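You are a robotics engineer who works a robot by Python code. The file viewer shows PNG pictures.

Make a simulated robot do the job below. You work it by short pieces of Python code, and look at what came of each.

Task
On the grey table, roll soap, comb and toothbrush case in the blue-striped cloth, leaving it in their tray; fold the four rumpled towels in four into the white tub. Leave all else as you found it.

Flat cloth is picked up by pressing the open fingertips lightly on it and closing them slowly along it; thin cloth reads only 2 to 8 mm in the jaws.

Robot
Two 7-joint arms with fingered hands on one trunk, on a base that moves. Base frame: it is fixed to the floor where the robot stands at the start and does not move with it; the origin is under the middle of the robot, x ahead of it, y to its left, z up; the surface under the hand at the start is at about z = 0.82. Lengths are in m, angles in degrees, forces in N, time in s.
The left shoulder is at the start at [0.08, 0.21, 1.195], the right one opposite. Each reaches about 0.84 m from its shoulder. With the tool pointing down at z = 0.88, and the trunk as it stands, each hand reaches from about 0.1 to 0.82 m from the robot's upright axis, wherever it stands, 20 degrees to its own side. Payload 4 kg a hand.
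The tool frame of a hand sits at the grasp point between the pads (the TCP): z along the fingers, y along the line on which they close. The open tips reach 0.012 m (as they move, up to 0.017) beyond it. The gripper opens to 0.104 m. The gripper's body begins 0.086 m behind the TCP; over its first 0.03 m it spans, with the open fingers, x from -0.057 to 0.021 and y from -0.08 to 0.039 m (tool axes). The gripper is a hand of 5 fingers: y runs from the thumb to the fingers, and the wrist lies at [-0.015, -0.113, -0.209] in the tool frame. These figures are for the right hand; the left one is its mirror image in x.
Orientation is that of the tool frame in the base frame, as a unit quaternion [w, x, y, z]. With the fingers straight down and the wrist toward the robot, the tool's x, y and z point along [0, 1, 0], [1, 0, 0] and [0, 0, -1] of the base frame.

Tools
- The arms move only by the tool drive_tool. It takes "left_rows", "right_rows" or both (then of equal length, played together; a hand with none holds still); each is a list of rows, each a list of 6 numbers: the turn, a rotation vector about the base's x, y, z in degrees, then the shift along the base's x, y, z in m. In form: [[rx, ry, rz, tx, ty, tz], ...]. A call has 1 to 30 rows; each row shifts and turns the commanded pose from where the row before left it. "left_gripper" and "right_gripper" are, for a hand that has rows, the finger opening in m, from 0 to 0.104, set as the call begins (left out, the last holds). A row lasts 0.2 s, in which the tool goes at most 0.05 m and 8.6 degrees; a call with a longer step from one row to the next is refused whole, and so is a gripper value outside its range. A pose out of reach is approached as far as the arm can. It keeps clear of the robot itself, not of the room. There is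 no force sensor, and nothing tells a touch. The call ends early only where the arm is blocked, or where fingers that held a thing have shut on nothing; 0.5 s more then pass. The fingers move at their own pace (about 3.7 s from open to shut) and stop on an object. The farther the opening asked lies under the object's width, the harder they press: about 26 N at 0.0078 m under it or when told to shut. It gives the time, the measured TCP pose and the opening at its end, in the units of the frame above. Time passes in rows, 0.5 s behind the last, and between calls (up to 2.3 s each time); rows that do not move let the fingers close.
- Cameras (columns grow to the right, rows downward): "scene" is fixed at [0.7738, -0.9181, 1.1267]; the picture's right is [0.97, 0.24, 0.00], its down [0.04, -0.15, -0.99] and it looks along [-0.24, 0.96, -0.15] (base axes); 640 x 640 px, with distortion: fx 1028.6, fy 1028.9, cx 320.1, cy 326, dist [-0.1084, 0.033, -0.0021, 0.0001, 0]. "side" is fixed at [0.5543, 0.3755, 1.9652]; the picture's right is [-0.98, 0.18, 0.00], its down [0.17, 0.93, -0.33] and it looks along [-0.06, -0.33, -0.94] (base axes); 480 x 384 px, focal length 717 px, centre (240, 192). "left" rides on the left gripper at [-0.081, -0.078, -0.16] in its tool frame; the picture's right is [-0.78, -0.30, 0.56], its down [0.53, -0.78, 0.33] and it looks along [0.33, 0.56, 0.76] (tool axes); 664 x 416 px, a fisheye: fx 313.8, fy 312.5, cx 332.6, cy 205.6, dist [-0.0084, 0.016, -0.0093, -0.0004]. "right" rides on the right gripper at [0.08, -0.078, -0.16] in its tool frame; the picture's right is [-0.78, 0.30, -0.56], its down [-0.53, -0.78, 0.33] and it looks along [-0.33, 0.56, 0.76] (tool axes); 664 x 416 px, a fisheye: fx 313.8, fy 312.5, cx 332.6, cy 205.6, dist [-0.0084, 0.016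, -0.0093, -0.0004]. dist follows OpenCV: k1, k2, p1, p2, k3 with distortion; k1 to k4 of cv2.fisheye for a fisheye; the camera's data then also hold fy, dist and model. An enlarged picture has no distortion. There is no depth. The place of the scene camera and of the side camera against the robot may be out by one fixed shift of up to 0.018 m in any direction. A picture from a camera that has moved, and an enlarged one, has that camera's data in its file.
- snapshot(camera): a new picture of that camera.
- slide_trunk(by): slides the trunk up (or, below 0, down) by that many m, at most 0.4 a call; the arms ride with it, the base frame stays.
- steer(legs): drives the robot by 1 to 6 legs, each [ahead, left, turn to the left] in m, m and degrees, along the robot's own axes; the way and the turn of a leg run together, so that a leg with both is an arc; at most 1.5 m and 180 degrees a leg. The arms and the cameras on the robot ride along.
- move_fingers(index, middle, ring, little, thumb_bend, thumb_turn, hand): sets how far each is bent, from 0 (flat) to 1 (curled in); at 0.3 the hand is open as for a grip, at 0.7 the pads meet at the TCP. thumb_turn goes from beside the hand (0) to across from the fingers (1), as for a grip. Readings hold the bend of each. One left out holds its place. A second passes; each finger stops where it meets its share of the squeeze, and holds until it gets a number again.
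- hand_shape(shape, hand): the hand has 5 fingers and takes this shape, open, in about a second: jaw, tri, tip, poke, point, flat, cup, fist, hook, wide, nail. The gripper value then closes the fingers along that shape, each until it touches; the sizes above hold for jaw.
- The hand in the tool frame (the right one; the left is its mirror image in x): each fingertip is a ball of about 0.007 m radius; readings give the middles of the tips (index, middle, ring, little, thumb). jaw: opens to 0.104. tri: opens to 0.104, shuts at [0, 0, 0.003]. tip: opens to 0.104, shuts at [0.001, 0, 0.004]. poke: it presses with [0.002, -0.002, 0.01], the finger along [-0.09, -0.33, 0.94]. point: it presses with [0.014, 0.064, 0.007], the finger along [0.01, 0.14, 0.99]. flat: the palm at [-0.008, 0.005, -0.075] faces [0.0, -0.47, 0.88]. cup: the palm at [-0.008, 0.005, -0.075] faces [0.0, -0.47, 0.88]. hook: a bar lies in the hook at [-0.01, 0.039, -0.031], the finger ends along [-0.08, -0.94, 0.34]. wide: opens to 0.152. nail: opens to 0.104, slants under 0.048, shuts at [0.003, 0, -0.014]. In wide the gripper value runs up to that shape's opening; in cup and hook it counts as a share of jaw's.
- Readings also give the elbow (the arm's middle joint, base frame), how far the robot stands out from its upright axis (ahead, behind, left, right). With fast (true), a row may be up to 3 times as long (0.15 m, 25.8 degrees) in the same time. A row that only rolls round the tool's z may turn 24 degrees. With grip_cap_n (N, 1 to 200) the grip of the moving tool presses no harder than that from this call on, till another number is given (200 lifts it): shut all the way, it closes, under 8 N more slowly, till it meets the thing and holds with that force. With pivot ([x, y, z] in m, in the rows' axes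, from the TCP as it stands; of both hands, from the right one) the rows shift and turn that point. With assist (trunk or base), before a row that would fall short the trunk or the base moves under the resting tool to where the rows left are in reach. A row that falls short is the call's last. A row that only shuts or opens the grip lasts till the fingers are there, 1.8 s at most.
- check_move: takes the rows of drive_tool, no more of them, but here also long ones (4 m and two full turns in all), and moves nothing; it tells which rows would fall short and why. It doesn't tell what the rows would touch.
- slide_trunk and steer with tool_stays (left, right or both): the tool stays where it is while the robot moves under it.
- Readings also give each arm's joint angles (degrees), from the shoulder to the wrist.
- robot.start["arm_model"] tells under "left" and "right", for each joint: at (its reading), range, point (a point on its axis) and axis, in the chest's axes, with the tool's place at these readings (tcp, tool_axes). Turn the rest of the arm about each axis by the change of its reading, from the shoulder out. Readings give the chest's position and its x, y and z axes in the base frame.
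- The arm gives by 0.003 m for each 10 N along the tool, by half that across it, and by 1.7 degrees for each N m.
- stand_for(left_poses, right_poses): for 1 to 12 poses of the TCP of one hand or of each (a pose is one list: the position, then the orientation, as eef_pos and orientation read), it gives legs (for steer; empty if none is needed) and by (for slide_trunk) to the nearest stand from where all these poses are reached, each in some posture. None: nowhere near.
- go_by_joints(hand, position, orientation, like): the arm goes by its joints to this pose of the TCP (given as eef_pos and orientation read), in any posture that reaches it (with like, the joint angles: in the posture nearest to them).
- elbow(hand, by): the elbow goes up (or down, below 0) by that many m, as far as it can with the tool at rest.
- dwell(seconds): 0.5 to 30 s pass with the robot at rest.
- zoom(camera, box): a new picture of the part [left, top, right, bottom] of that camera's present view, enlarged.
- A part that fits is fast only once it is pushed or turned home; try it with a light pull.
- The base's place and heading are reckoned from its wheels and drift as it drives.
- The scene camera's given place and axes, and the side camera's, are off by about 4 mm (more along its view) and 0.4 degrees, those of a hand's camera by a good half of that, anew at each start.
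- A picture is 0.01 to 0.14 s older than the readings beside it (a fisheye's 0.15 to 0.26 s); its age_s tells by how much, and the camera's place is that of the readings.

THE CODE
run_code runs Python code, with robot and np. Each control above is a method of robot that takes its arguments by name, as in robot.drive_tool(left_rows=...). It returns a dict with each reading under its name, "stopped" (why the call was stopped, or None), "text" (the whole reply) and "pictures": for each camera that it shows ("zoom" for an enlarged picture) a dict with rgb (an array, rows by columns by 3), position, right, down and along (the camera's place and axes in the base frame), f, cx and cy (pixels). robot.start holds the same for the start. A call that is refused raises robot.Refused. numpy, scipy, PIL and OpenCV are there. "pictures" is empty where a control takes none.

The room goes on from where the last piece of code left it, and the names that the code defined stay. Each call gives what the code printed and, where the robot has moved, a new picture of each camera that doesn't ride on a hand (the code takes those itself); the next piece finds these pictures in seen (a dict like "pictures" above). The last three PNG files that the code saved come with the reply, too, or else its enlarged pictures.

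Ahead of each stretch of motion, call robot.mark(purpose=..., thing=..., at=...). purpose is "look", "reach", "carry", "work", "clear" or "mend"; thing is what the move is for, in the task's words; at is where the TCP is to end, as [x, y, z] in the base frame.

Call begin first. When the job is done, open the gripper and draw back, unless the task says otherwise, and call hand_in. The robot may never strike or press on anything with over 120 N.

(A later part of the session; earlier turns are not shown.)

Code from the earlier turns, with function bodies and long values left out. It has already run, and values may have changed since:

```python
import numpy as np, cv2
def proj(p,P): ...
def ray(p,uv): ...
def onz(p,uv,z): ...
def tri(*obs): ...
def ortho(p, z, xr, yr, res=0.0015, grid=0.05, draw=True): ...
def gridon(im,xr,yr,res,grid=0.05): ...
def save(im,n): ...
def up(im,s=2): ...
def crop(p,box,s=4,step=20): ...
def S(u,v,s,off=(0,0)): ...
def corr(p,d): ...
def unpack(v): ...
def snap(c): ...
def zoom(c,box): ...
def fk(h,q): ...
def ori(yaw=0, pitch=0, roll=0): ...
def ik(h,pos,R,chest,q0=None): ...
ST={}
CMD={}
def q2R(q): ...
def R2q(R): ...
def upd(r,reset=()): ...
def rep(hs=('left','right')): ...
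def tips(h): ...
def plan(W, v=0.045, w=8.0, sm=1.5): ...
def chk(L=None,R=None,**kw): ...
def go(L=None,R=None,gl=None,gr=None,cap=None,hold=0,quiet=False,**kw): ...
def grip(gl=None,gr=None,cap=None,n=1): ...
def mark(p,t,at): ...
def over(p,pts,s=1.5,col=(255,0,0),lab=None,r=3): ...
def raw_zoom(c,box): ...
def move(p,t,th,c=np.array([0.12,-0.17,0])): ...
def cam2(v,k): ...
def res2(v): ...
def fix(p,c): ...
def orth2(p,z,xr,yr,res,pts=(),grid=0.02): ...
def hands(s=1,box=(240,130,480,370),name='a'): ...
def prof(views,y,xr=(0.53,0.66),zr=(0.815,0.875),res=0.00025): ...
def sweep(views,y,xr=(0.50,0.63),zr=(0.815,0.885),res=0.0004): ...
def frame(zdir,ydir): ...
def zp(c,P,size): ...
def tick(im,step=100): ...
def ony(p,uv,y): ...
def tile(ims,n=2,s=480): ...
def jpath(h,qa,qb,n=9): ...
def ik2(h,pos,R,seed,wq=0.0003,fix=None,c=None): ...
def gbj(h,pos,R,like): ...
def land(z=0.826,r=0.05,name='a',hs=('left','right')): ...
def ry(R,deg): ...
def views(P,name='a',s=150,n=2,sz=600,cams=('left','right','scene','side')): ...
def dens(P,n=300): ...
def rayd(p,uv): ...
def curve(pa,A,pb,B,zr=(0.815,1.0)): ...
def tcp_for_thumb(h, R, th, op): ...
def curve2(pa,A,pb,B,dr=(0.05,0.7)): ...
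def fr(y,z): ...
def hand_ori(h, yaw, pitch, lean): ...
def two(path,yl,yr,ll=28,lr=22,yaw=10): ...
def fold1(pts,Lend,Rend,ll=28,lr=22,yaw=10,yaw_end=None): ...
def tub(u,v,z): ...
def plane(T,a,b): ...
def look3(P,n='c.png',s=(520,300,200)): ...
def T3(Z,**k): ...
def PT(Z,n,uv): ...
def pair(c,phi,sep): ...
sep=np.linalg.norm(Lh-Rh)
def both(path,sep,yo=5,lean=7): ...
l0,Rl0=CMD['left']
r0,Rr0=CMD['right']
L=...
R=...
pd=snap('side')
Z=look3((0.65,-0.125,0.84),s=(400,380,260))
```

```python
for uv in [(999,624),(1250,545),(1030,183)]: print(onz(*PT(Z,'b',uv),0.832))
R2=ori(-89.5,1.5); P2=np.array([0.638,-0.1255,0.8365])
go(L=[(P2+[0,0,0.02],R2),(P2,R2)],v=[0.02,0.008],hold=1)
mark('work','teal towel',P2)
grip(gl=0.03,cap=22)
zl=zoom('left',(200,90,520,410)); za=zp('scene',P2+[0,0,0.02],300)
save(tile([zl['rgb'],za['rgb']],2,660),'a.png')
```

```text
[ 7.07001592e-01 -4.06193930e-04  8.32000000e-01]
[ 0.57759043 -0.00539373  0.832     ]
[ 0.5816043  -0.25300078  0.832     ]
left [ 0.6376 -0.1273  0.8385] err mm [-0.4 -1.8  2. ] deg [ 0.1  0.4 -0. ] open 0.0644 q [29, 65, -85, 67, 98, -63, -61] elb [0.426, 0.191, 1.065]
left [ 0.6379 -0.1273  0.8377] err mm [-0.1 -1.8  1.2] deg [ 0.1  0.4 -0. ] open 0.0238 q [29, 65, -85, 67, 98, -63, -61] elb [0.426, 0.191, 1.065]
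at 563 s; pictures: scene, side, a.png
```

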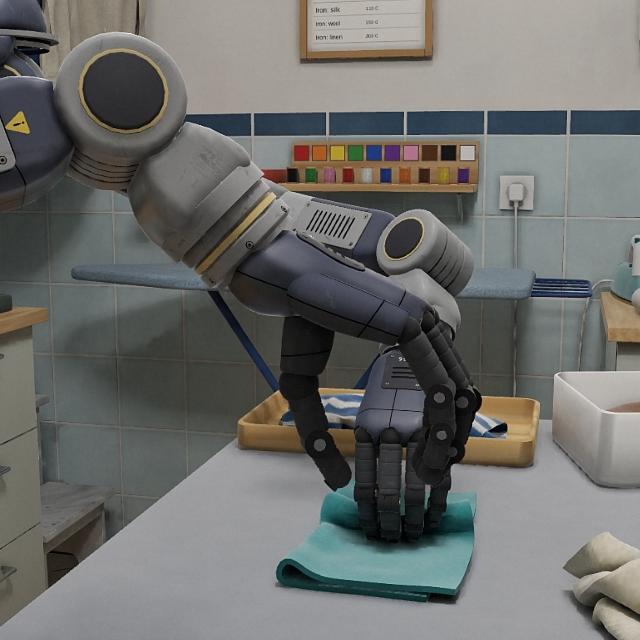

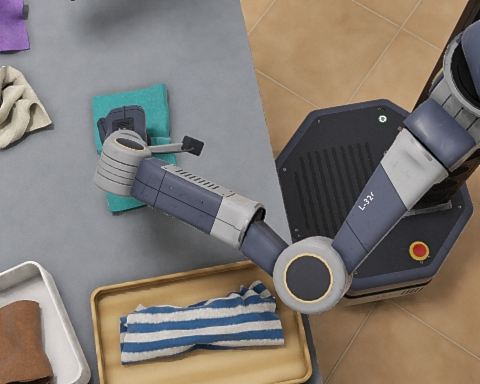

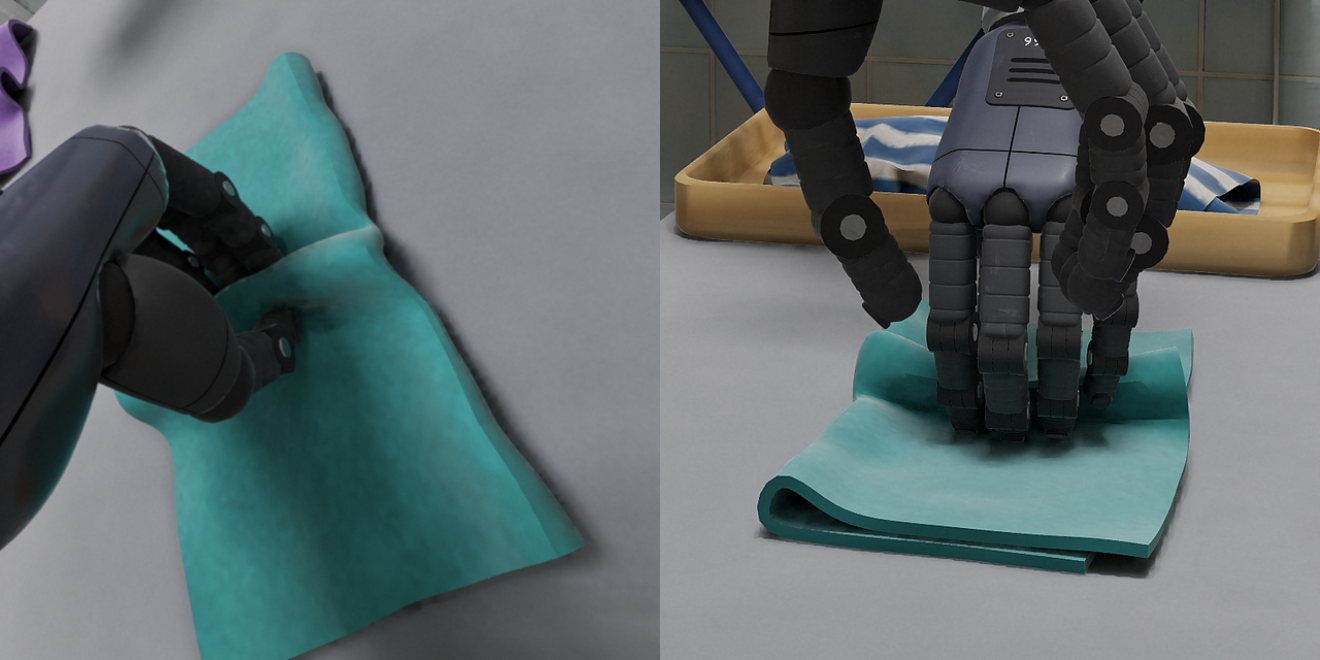

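```python
grip(gl=0.0,cap=22)
mark('carry','teal towel',tub(0.02,0,1.03))
go(L=[(P2+[0,0,0.06],R2),((0.655,-0.115,0.96),ori(-80,3)),((0.70,-0.07,1.0),ori(-55,10))],v=0.02,w=6)
za=zp('scene',(0.72,-0.05,0.94),300); zc=zp('side',(0.88,0.17,0.86),200); zb=zp('scene',(0.88,0.17,0.88),300); zd=zp('right',(0.70,-0.07,0.94),200)
save(tile([za['rgb'],zd['rgb'],zc['rgb'],zb['rgb']],2,660),'a.png')
```

```text
left [ 0.6377 -0.1278  0.8383] err mm [-0.3 -2.3  1.8] deg [ 0.   0.3 -0. ] open 0.0134 q [29, 65, -85, 67, 98, -63, -61] elb [0.426, 0.191, 1.065]
left [ 0.7002 -0.0711  1.0008] err mm [ 0.2 -1.1  0.8] deg [-0.   0.2 -0.2] open 0.0028 q [42, 79, -78, 82, 93, -56, -21] elb [0.403, 0.254, 1.131]
at 568 s; pictures: scene, side, a.png
```

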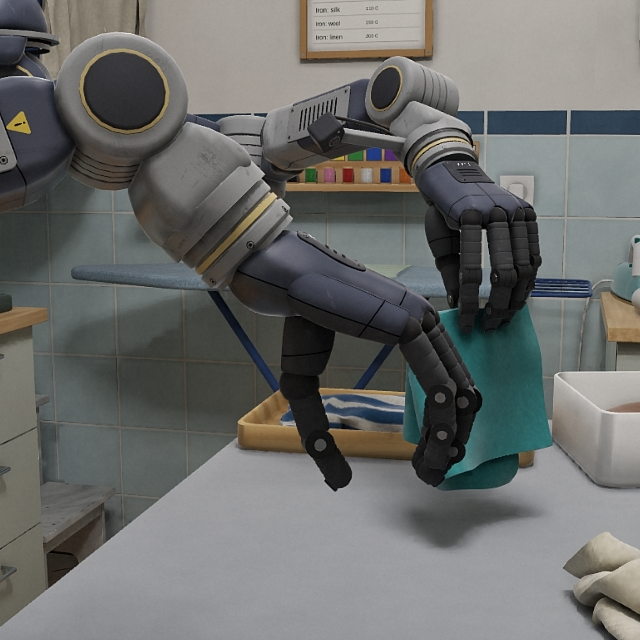

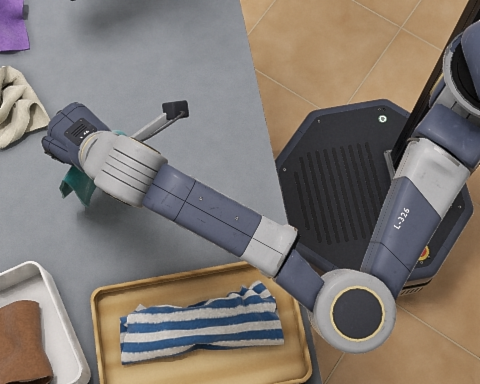

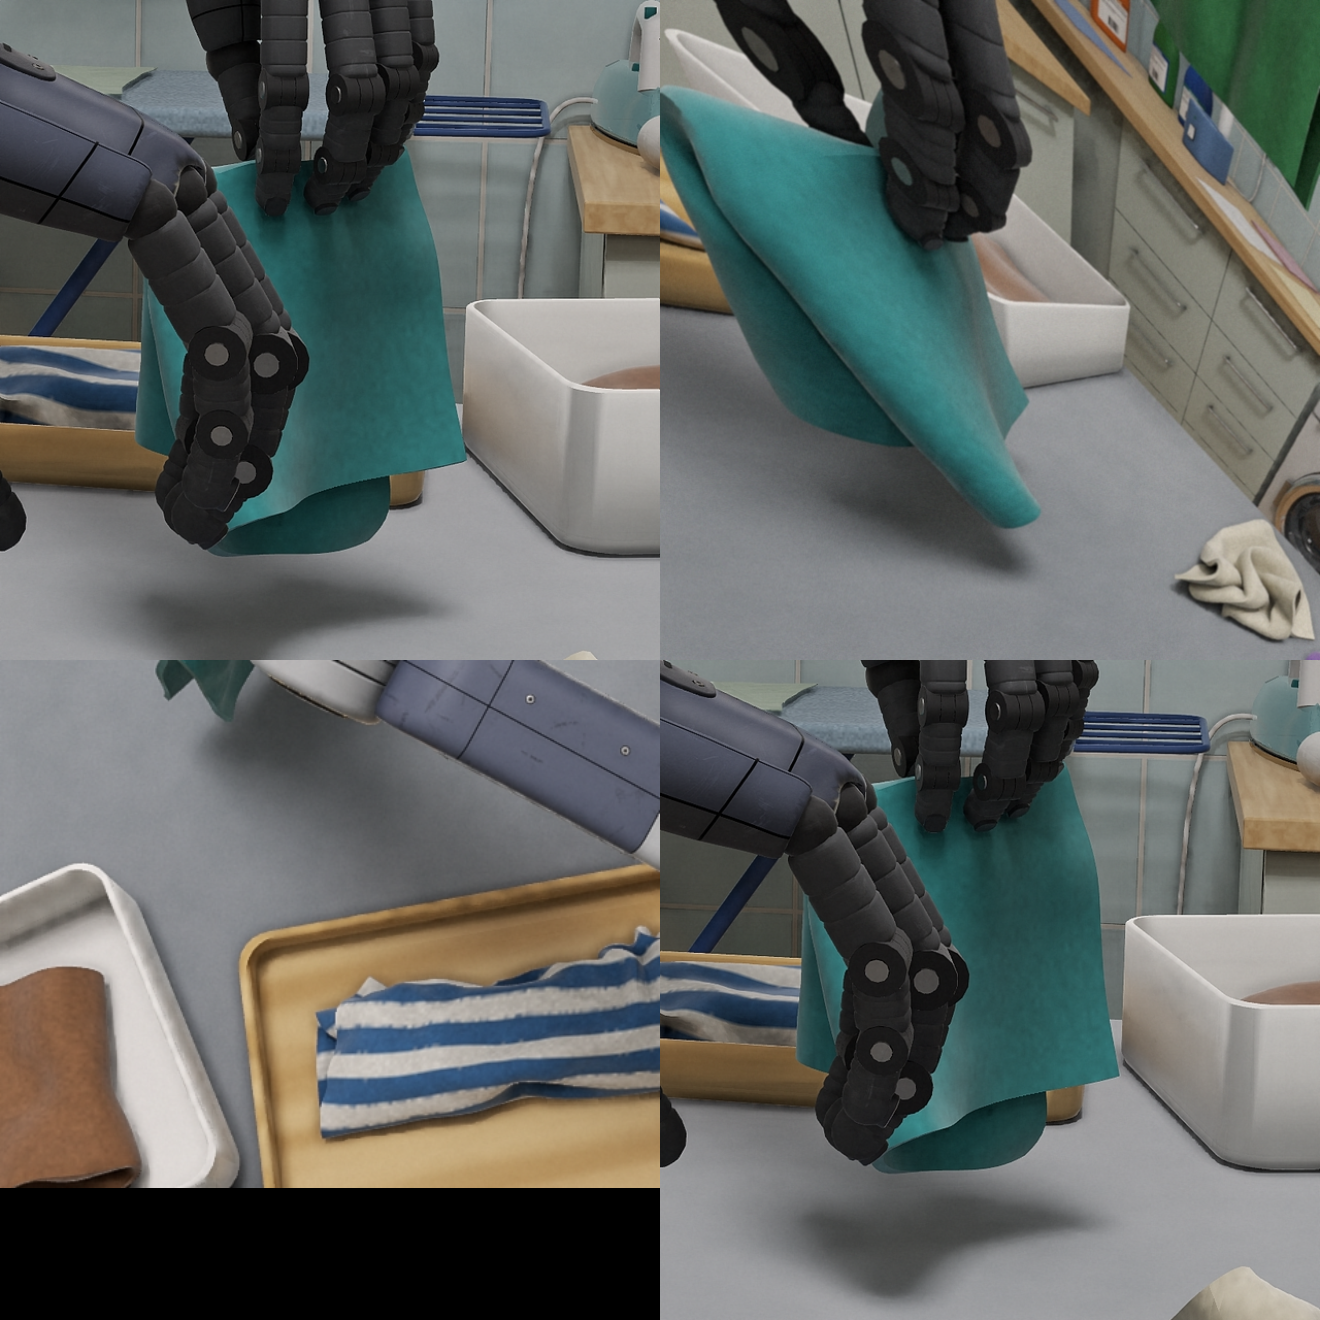

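```python
P=(0.705,-0.06,0.94)
za=zp('scene',P,240); zb=zp('left',P,220); zc=zp('side',P,110); zd=zp('right',P,200)
Z=(za,zb,zc,zd)
save(tile([za['rgb'],zb['rgb'],zc['rgb'],zd['rgb']],2,700),'c.png')
```

```text
at 569 s; pictures: c.png
```

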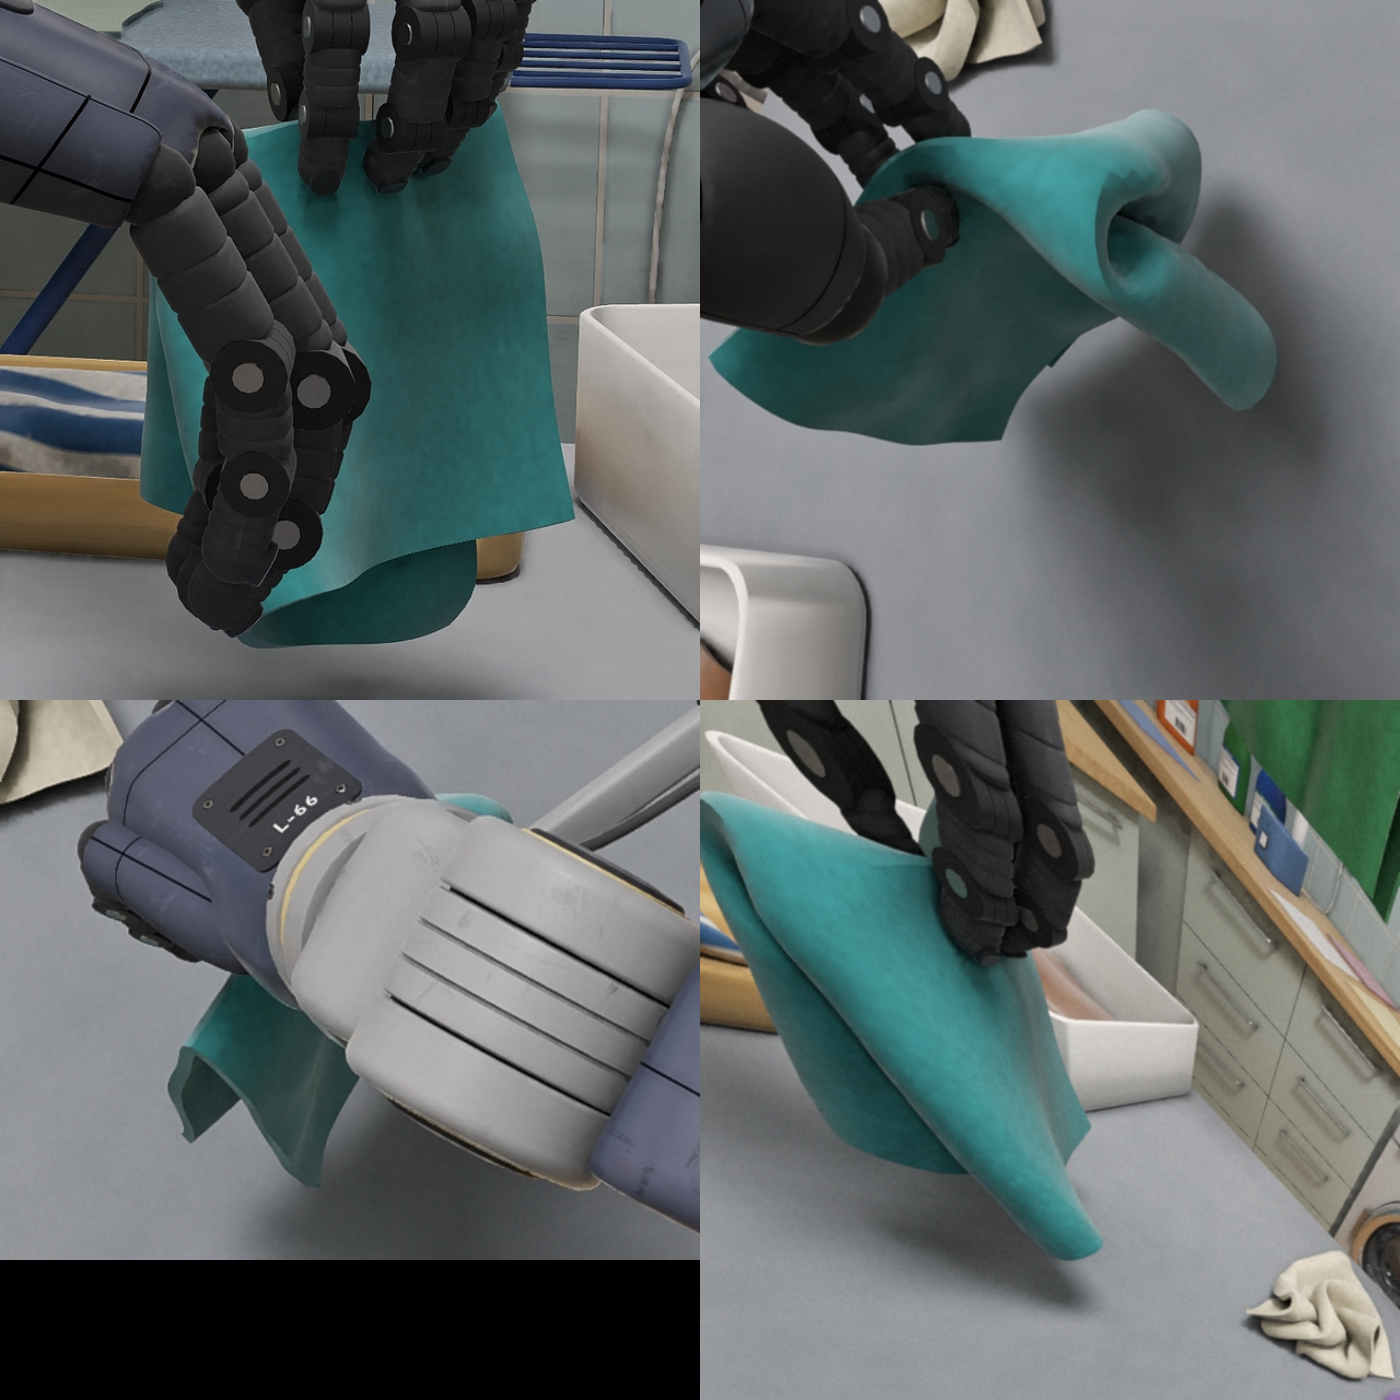

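```python
W=[((0.655,-0.11,1.02),ori(-95,5)),((0.61,-0.15,1.04),ori(-130,0))]
chk(L=W,v=0.02,w=6)
print(ik2('left',np.array(W[-1][0]),W[-1][1],ST['left_joint angles']))
print(ik2('right',np.array([0.665,-0.21,0.95]),hand_ori('right',50,0,62),ST['right_joint angles']))
```

```text
15 rows: every row is in reach
left fingertips at the last pose, as now bent (base frame): [[0.595, -0.151, 1.037], [0.611, -0.165, 1.036], [0.628, -0.172, 1.04], [0.638, -0.182, 1.053], [0.615, -0.144, 1.039]]
(array([  13.16038091,   86.266069  ,  -69.64869031,   55.972329  ,
        113.10680788, -101.4691903 ,  -80.87021963]), np.float64(2.5194706394180332e-05), array([0.4861541 , 0.12881703, 1.16847508]))
(array([ 15.92973492,  60.81156837, -42.05242921,  32.85993624,
       103.60333869, -92.57684015, -22.24517394]), np.float64(5.6295138605601364e-05), array([ 0.44093367, -0.46023067,  1.03555367]))
at 569 s; pictures: scene, side
```

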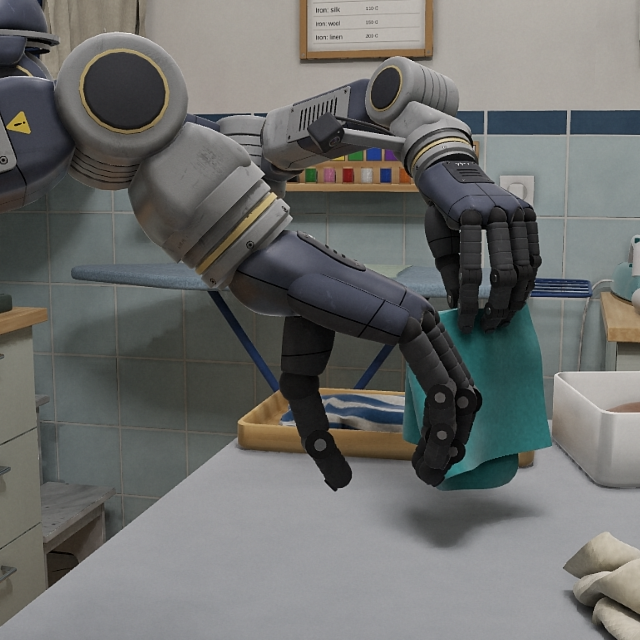

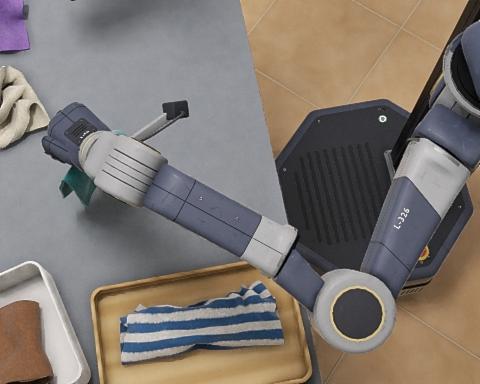

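```python
mark('mend','teal towel',(0.59,-0.15,1.025))
L=[((0.645,-0.11,1.015),ori(-95,5)),((0.59,-0.15,1.025),ori(-130,0))]
R=[((0.69,-0.345,0.965),hand_ori('right',32,4,30)),((0.70,-0.31,0.97),hand_ori('right',48,0,58))]
go(L=L,R=R,v=0.02,w=5,gr=0.034,hold=4)
P=(0.64,-0.19,0.94)
Z=look3(P,s=(280,240,140))
```

```text
left [ 0.5899 -0.1513  1.026 ] err mm [-0.1 -1.3  1. ] deg [ 0.4 -0.  -0.1] open 0.0 q [16, 85, -72, 64, 115, -98, -78] elb [0.4789, 0.146, 1.163]
right [ 0.6998 -0.309   0.9699] err mm [-0.2  1.  -0.1] deg [ 0.  -0.2 -0.1] open 0.0356 q [20, 73, -54, 16, 115, -99, -34] elb [0.459, -0.492, 1.096]
at 574 s; pictures: scene, side, c.png
```

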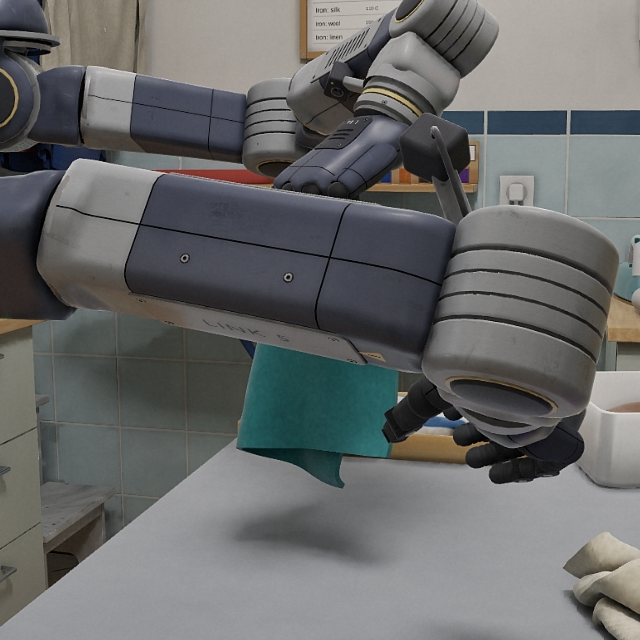

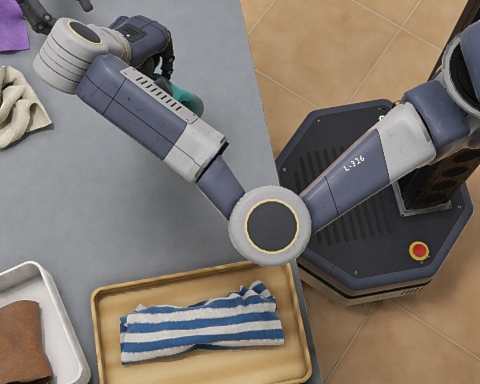

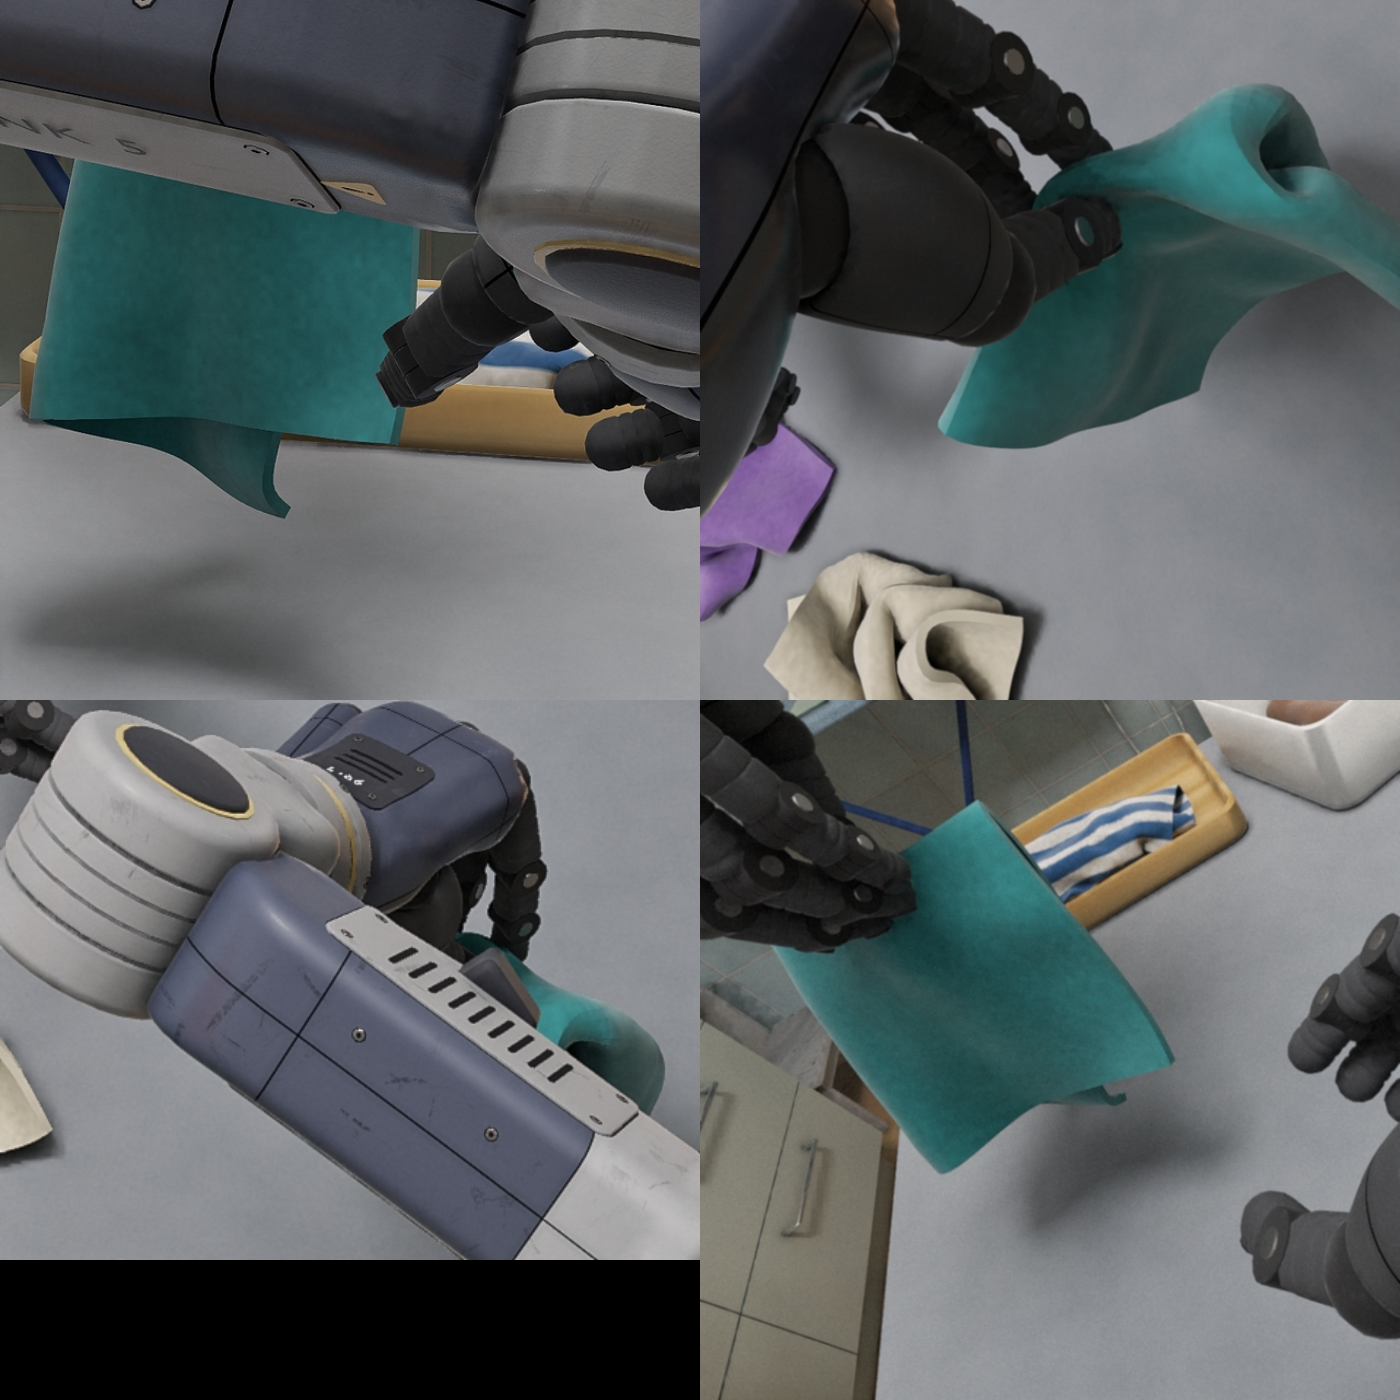

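```python
C1=T3(Z,a=(396,441),d=(1171,1062))
S1=T3(Z,a=(35,418),d=(943,1171))
Ci=T3(Z,a=(287,515),d=(1121,1103))
A=[PT(Z,'a',u)[1] for u in [(402,400),(410,330),(415,260)]]
B=[PT(Z,'d',u)[1] for u in [(1171,1062),(1150,1015),(1110,960),(1070,910),(1030,860),(985,805)]]
curve2(Z[0],A,Z[3],B,(0.6,0.9))
A=[PT(Z,'a',u)[1] for u in [(350,439),(300,436),(250,428),(200,418)]]
B=[PT(Z,'d',u)[1] for u in [(1171,1062),(1120,1080),(1070,1097),(1035,1105),(1000,1130),(943,1171)]]
curve2(Z[0],A,Z[3],B,(0.6,0.9))
print(onz(*PT(Z,'b',(942,432)),0.925))
```

```text
[ 0.6525 -0.1916  0.9128] [0.0018 0.0018]
[ 0.5311 -0.1666  0.9056] [0.0019 0.0019]
[ 0.6109 -0.1579  0.8766] [0.0029 0.0029]
(367.54285714285714, 365.7142857142857) [ 0.6506 -0.1597  0.9165] 2.7
(374.85714285714283, 301.7142857142857) [ 0.6617 -0.2132  0.9522] 0.0
(379.42857142857144, 237.7142857142857) [ 0.6587 -0.1878  0.9674] 0.1
(320.0, 401.37142857142857) [ 0.6391 -0.1853  0.9103] 0.4
(274.2857142857143, 398.62857142857143) [ 0.6219 -0.1776  0.9079] 0.1
(228.57142857142856, 391.3142857142857) [ 0.6047 -0.1719  0.9077] 0.4
(182.85714285714286, 382.1714285714286) [ 0.5867 -0.1643  0.9076] 0.1
[ 0.70366408 -0.22679532  0.925     ]
at 574 s; pictures: none, as the robot has not moved
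```

```python
print(onz(*PT(Z,'b',(1200,390)),0.915))
RR=hand_ori('right',58,0,60)
G=np.array([0.6525,-0.1916,0.913])+0.017*np.array([-0.91,0.41,0])+[0.001,0,0.018]
pre=G-RR.apply([0,0,0.05]); print(G,pre)
chk(R=[(pre,RR),(G,RR)],v=0.02,w=5)
mark('mend','teal towel',G)
go(R=[(pre,RR)],v=0.02,w=5,gr=0.03,hold=2)
Z=look3(G,s=(200,150,140))
```

```text
[ 0.6343357  -0.13614239  0.915     ]
[ 0.63803 -0.18463  0.931  ] [ 0.67475156 -0.20757618  0.956     ]
10 rows: every row is in reach
right fingertips at the last pose, as now bent (base frame): [[0.645, -0.16, 0.934], [0.653, -0.165, 0.92], [0.663, -0.17, 0.908], [0.679, -0.179, 0.9], [0.622, -0.204, 0.929]]
right [ 0.6748 -0.2065  0.9558] err mm [ 0.   1.1 -0.2] deg [-0.2 -0.1 -0.1] open 0.0291 q [9, 72, -56, 14, 117, -98, -34] elb [0.474, -0.436, 1.09]
at 577 s; pictures: scene, side, c.png
```

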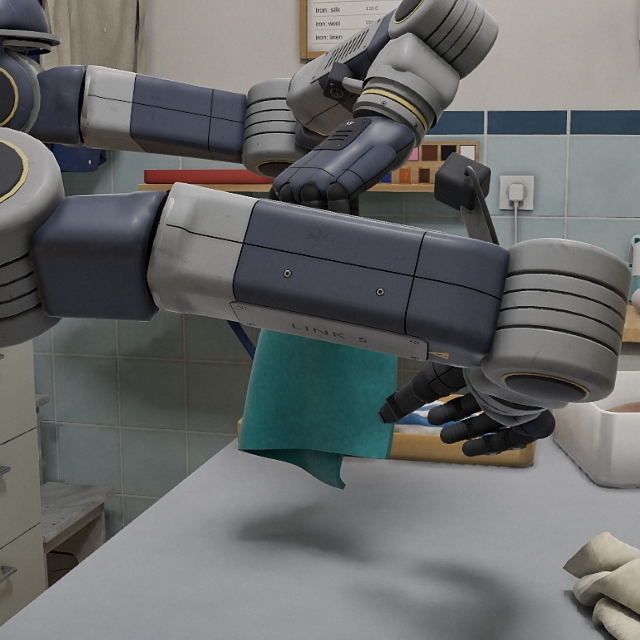

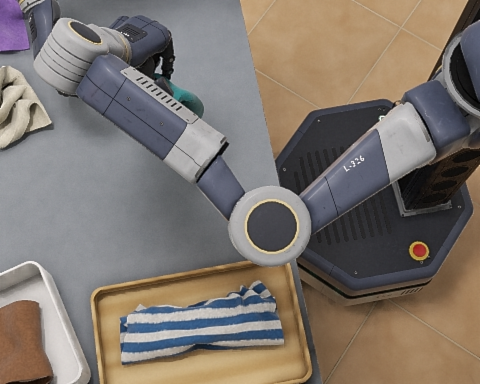

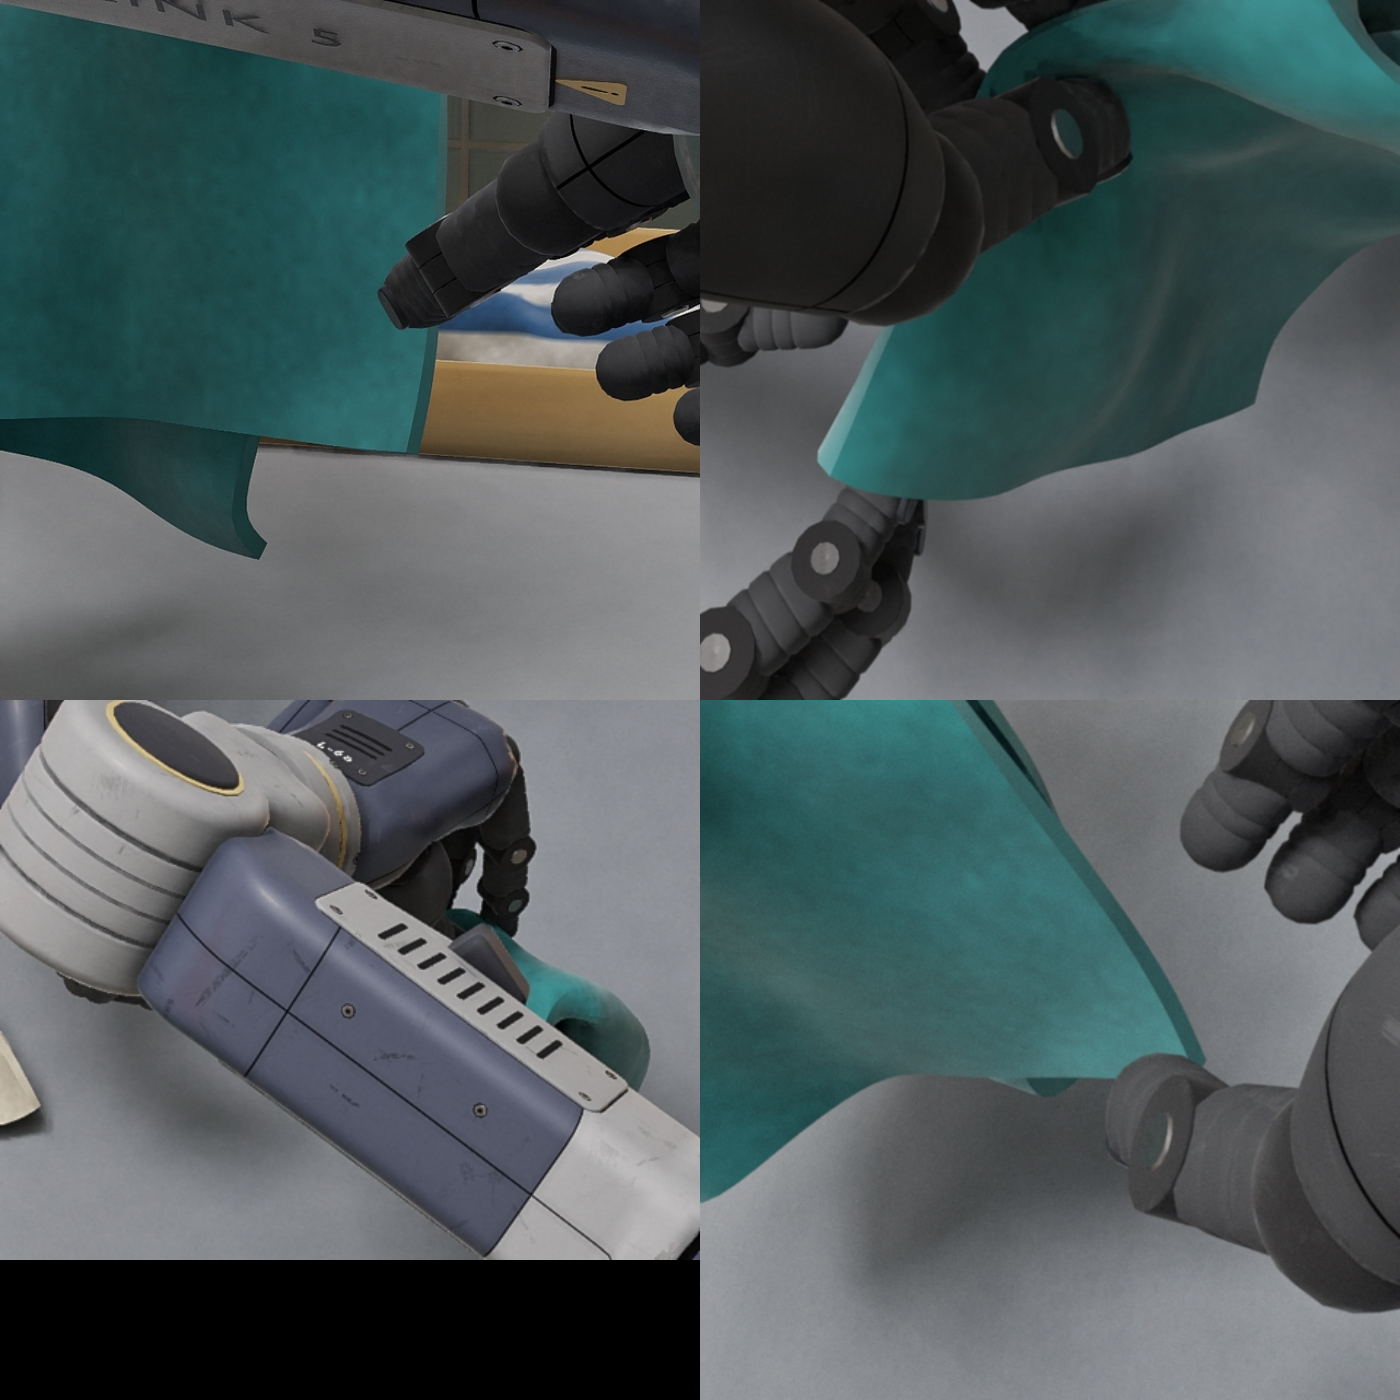

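```python
C1=T3(Z,a=(418,452),d=(1205,1062))
B=[PT(Z,'d',u)[1] for u in [(1205,1062),(1170,995),(1120,915),(1060,830),(1010,755),(975,705)]]
A=[PT(Z,'a',u)[1] for u in [(428,400),(436,340),(446,190),(447,120)]]
curve2(Z[0],A,Z[3],B,(0.68,0.82))
print(T3(Z,a=(263,552),d=(1060,1092)))
print([onz(*PT(Z,'b',(1255,403)),z).round(3) for z in (0.90,0.915)])
```

```text
[ 0.6533 -0.1908  0.9108] [0.0007 0.0007]
(391.3142857142857, 365.7142857142857) [ 0.6577 -0.2005  0.925 ] 1.8
(398.62857142857143, 310.85714285714283) [ 0.6586 -0.1969  0.9371] 0.2
(407.77142857142854, 173.71428571428572) [ 0.6585 -0.1855  0.9671] 0.1
(408.68571428571425, 109.71428571428571) [ 0.6572 -0.1777  0.9807] 0.4
[ 0.6102 -0.1597  0.8768] [0.0035 0.0035]
[ 0.61015577 -0.15969449  0.87680238]
[array([ 0.637, -0.142,  0.9  ]), array([ 0.634, -0.137,  0.915])]
at 577 s; pictures: none, as the robot has not moved
```

```python
G=np.array([0.6425,-0.1905,0.9315])
go(R=[(G+[0.016,-0.009,0.01],RR),(G,RR)],v=0.012,w=5)
grip(gr=0.0,cap=22,n=3)
Z=look3(G,s=(200,150,140))
```

```text
right [ 0.6423 -0.1901  0.9313] err mm [-0.2  0.4 -0.2] deg [-0.2 -0.2 -0.2] open 0.0291 q [15, 63, -56, 32, 114, -92, -28] elb [0.448, -0.461, 1.049]
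right [ 0.6424 -0.1901  0.9315] err mm [-0.1  0.4  0. ] deg [-0.2 -0.2 -0.2] open 0.0 q [15, 63, -56, 32, 114, -92, -28] elb [0.448, -0.461, 1.049]
at 582 s; pictures: scene, side, c.png
```

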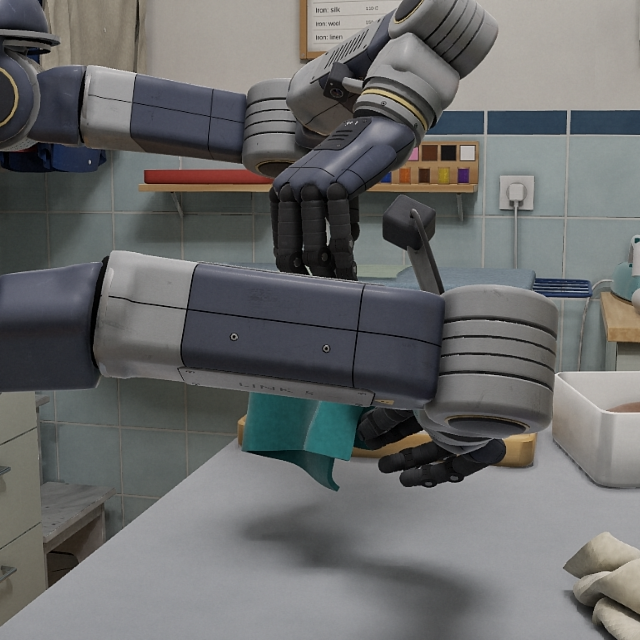

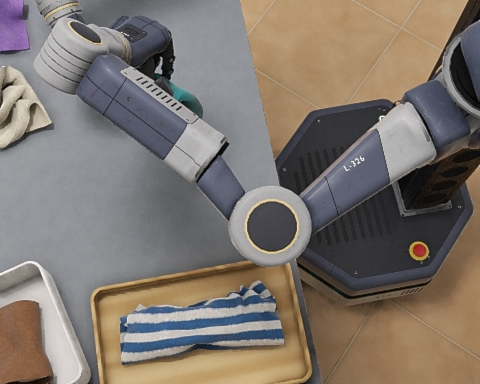

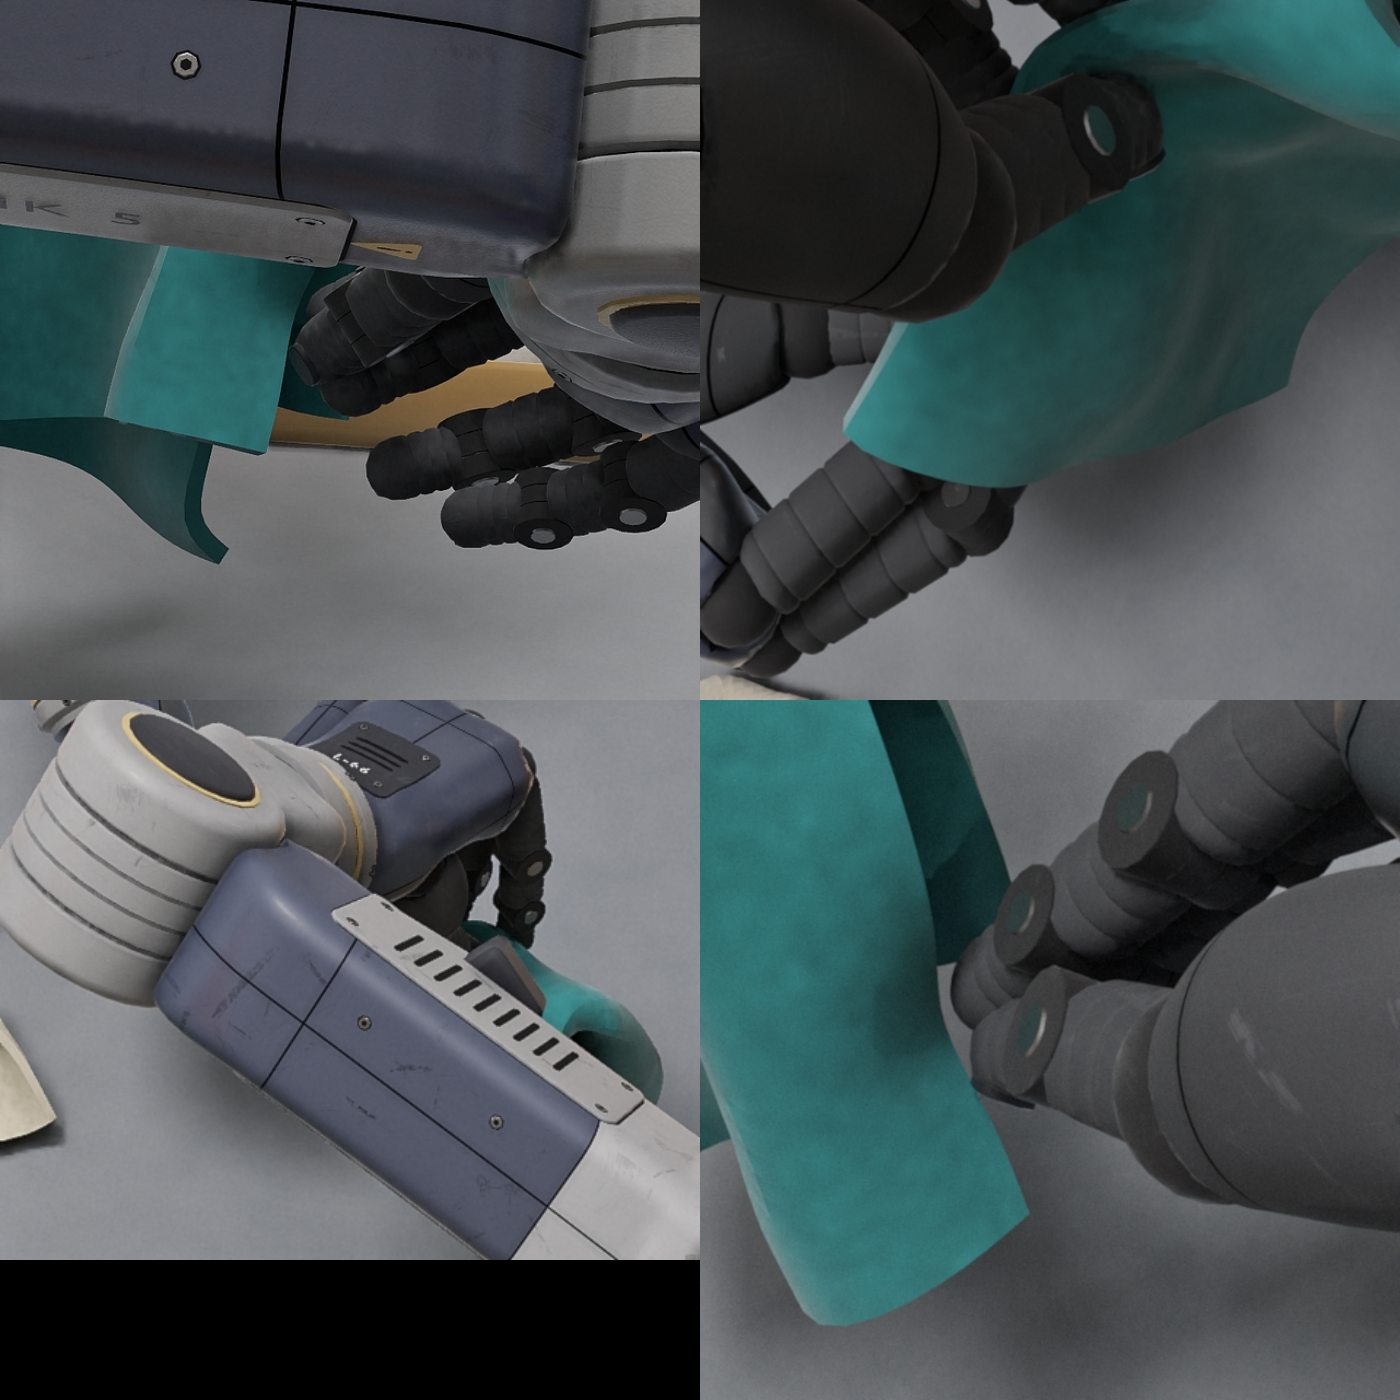

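```python
T3(Z,a=(265,453),d=(1029,1214))
print(tips('right').round(4))
mark('mend','teal towel',G)
go(R=[(G+[0.03,-0.026,0.008],RR)],v=0.008,gr=0.052,hold=4)
Z=look3(G,s=(200,150,140))
print(tips('right').round(4))
```

```text
[ 0.6259 -0.2034  0.9113] [0.0004 0.0004]
[[ 0.6382 -0.1819  0.9363]
 [ 0.6427 -0.1907  0.9232]
 [ 0.654  -0.1971  0.9081]
 [ 0.6704 -0.2054  0.9002]
 [ 0.6376 -0.1895  0.9317]]
right [ 0.6726 -0.2157  0.9402] err mm [0.1 0.8 0.7] deg [-0.2 -0.2 -0.2] open 0.0501 q [9, 71, -54, 12, 115, -99, -37] elb [0.472, -0.435, 1.084]
[[ 0.6847 -0.1854  0.9431]
 [ 0.6922 -0.1888  0.9287]
 [ 0.7022 -0.1941  0.9168]
 [ 0.7172 -0.2032  0.9087]
 [ 0.652  -0.243   0.9384]]
at 585 s; pictures: scene, side, c.png
```

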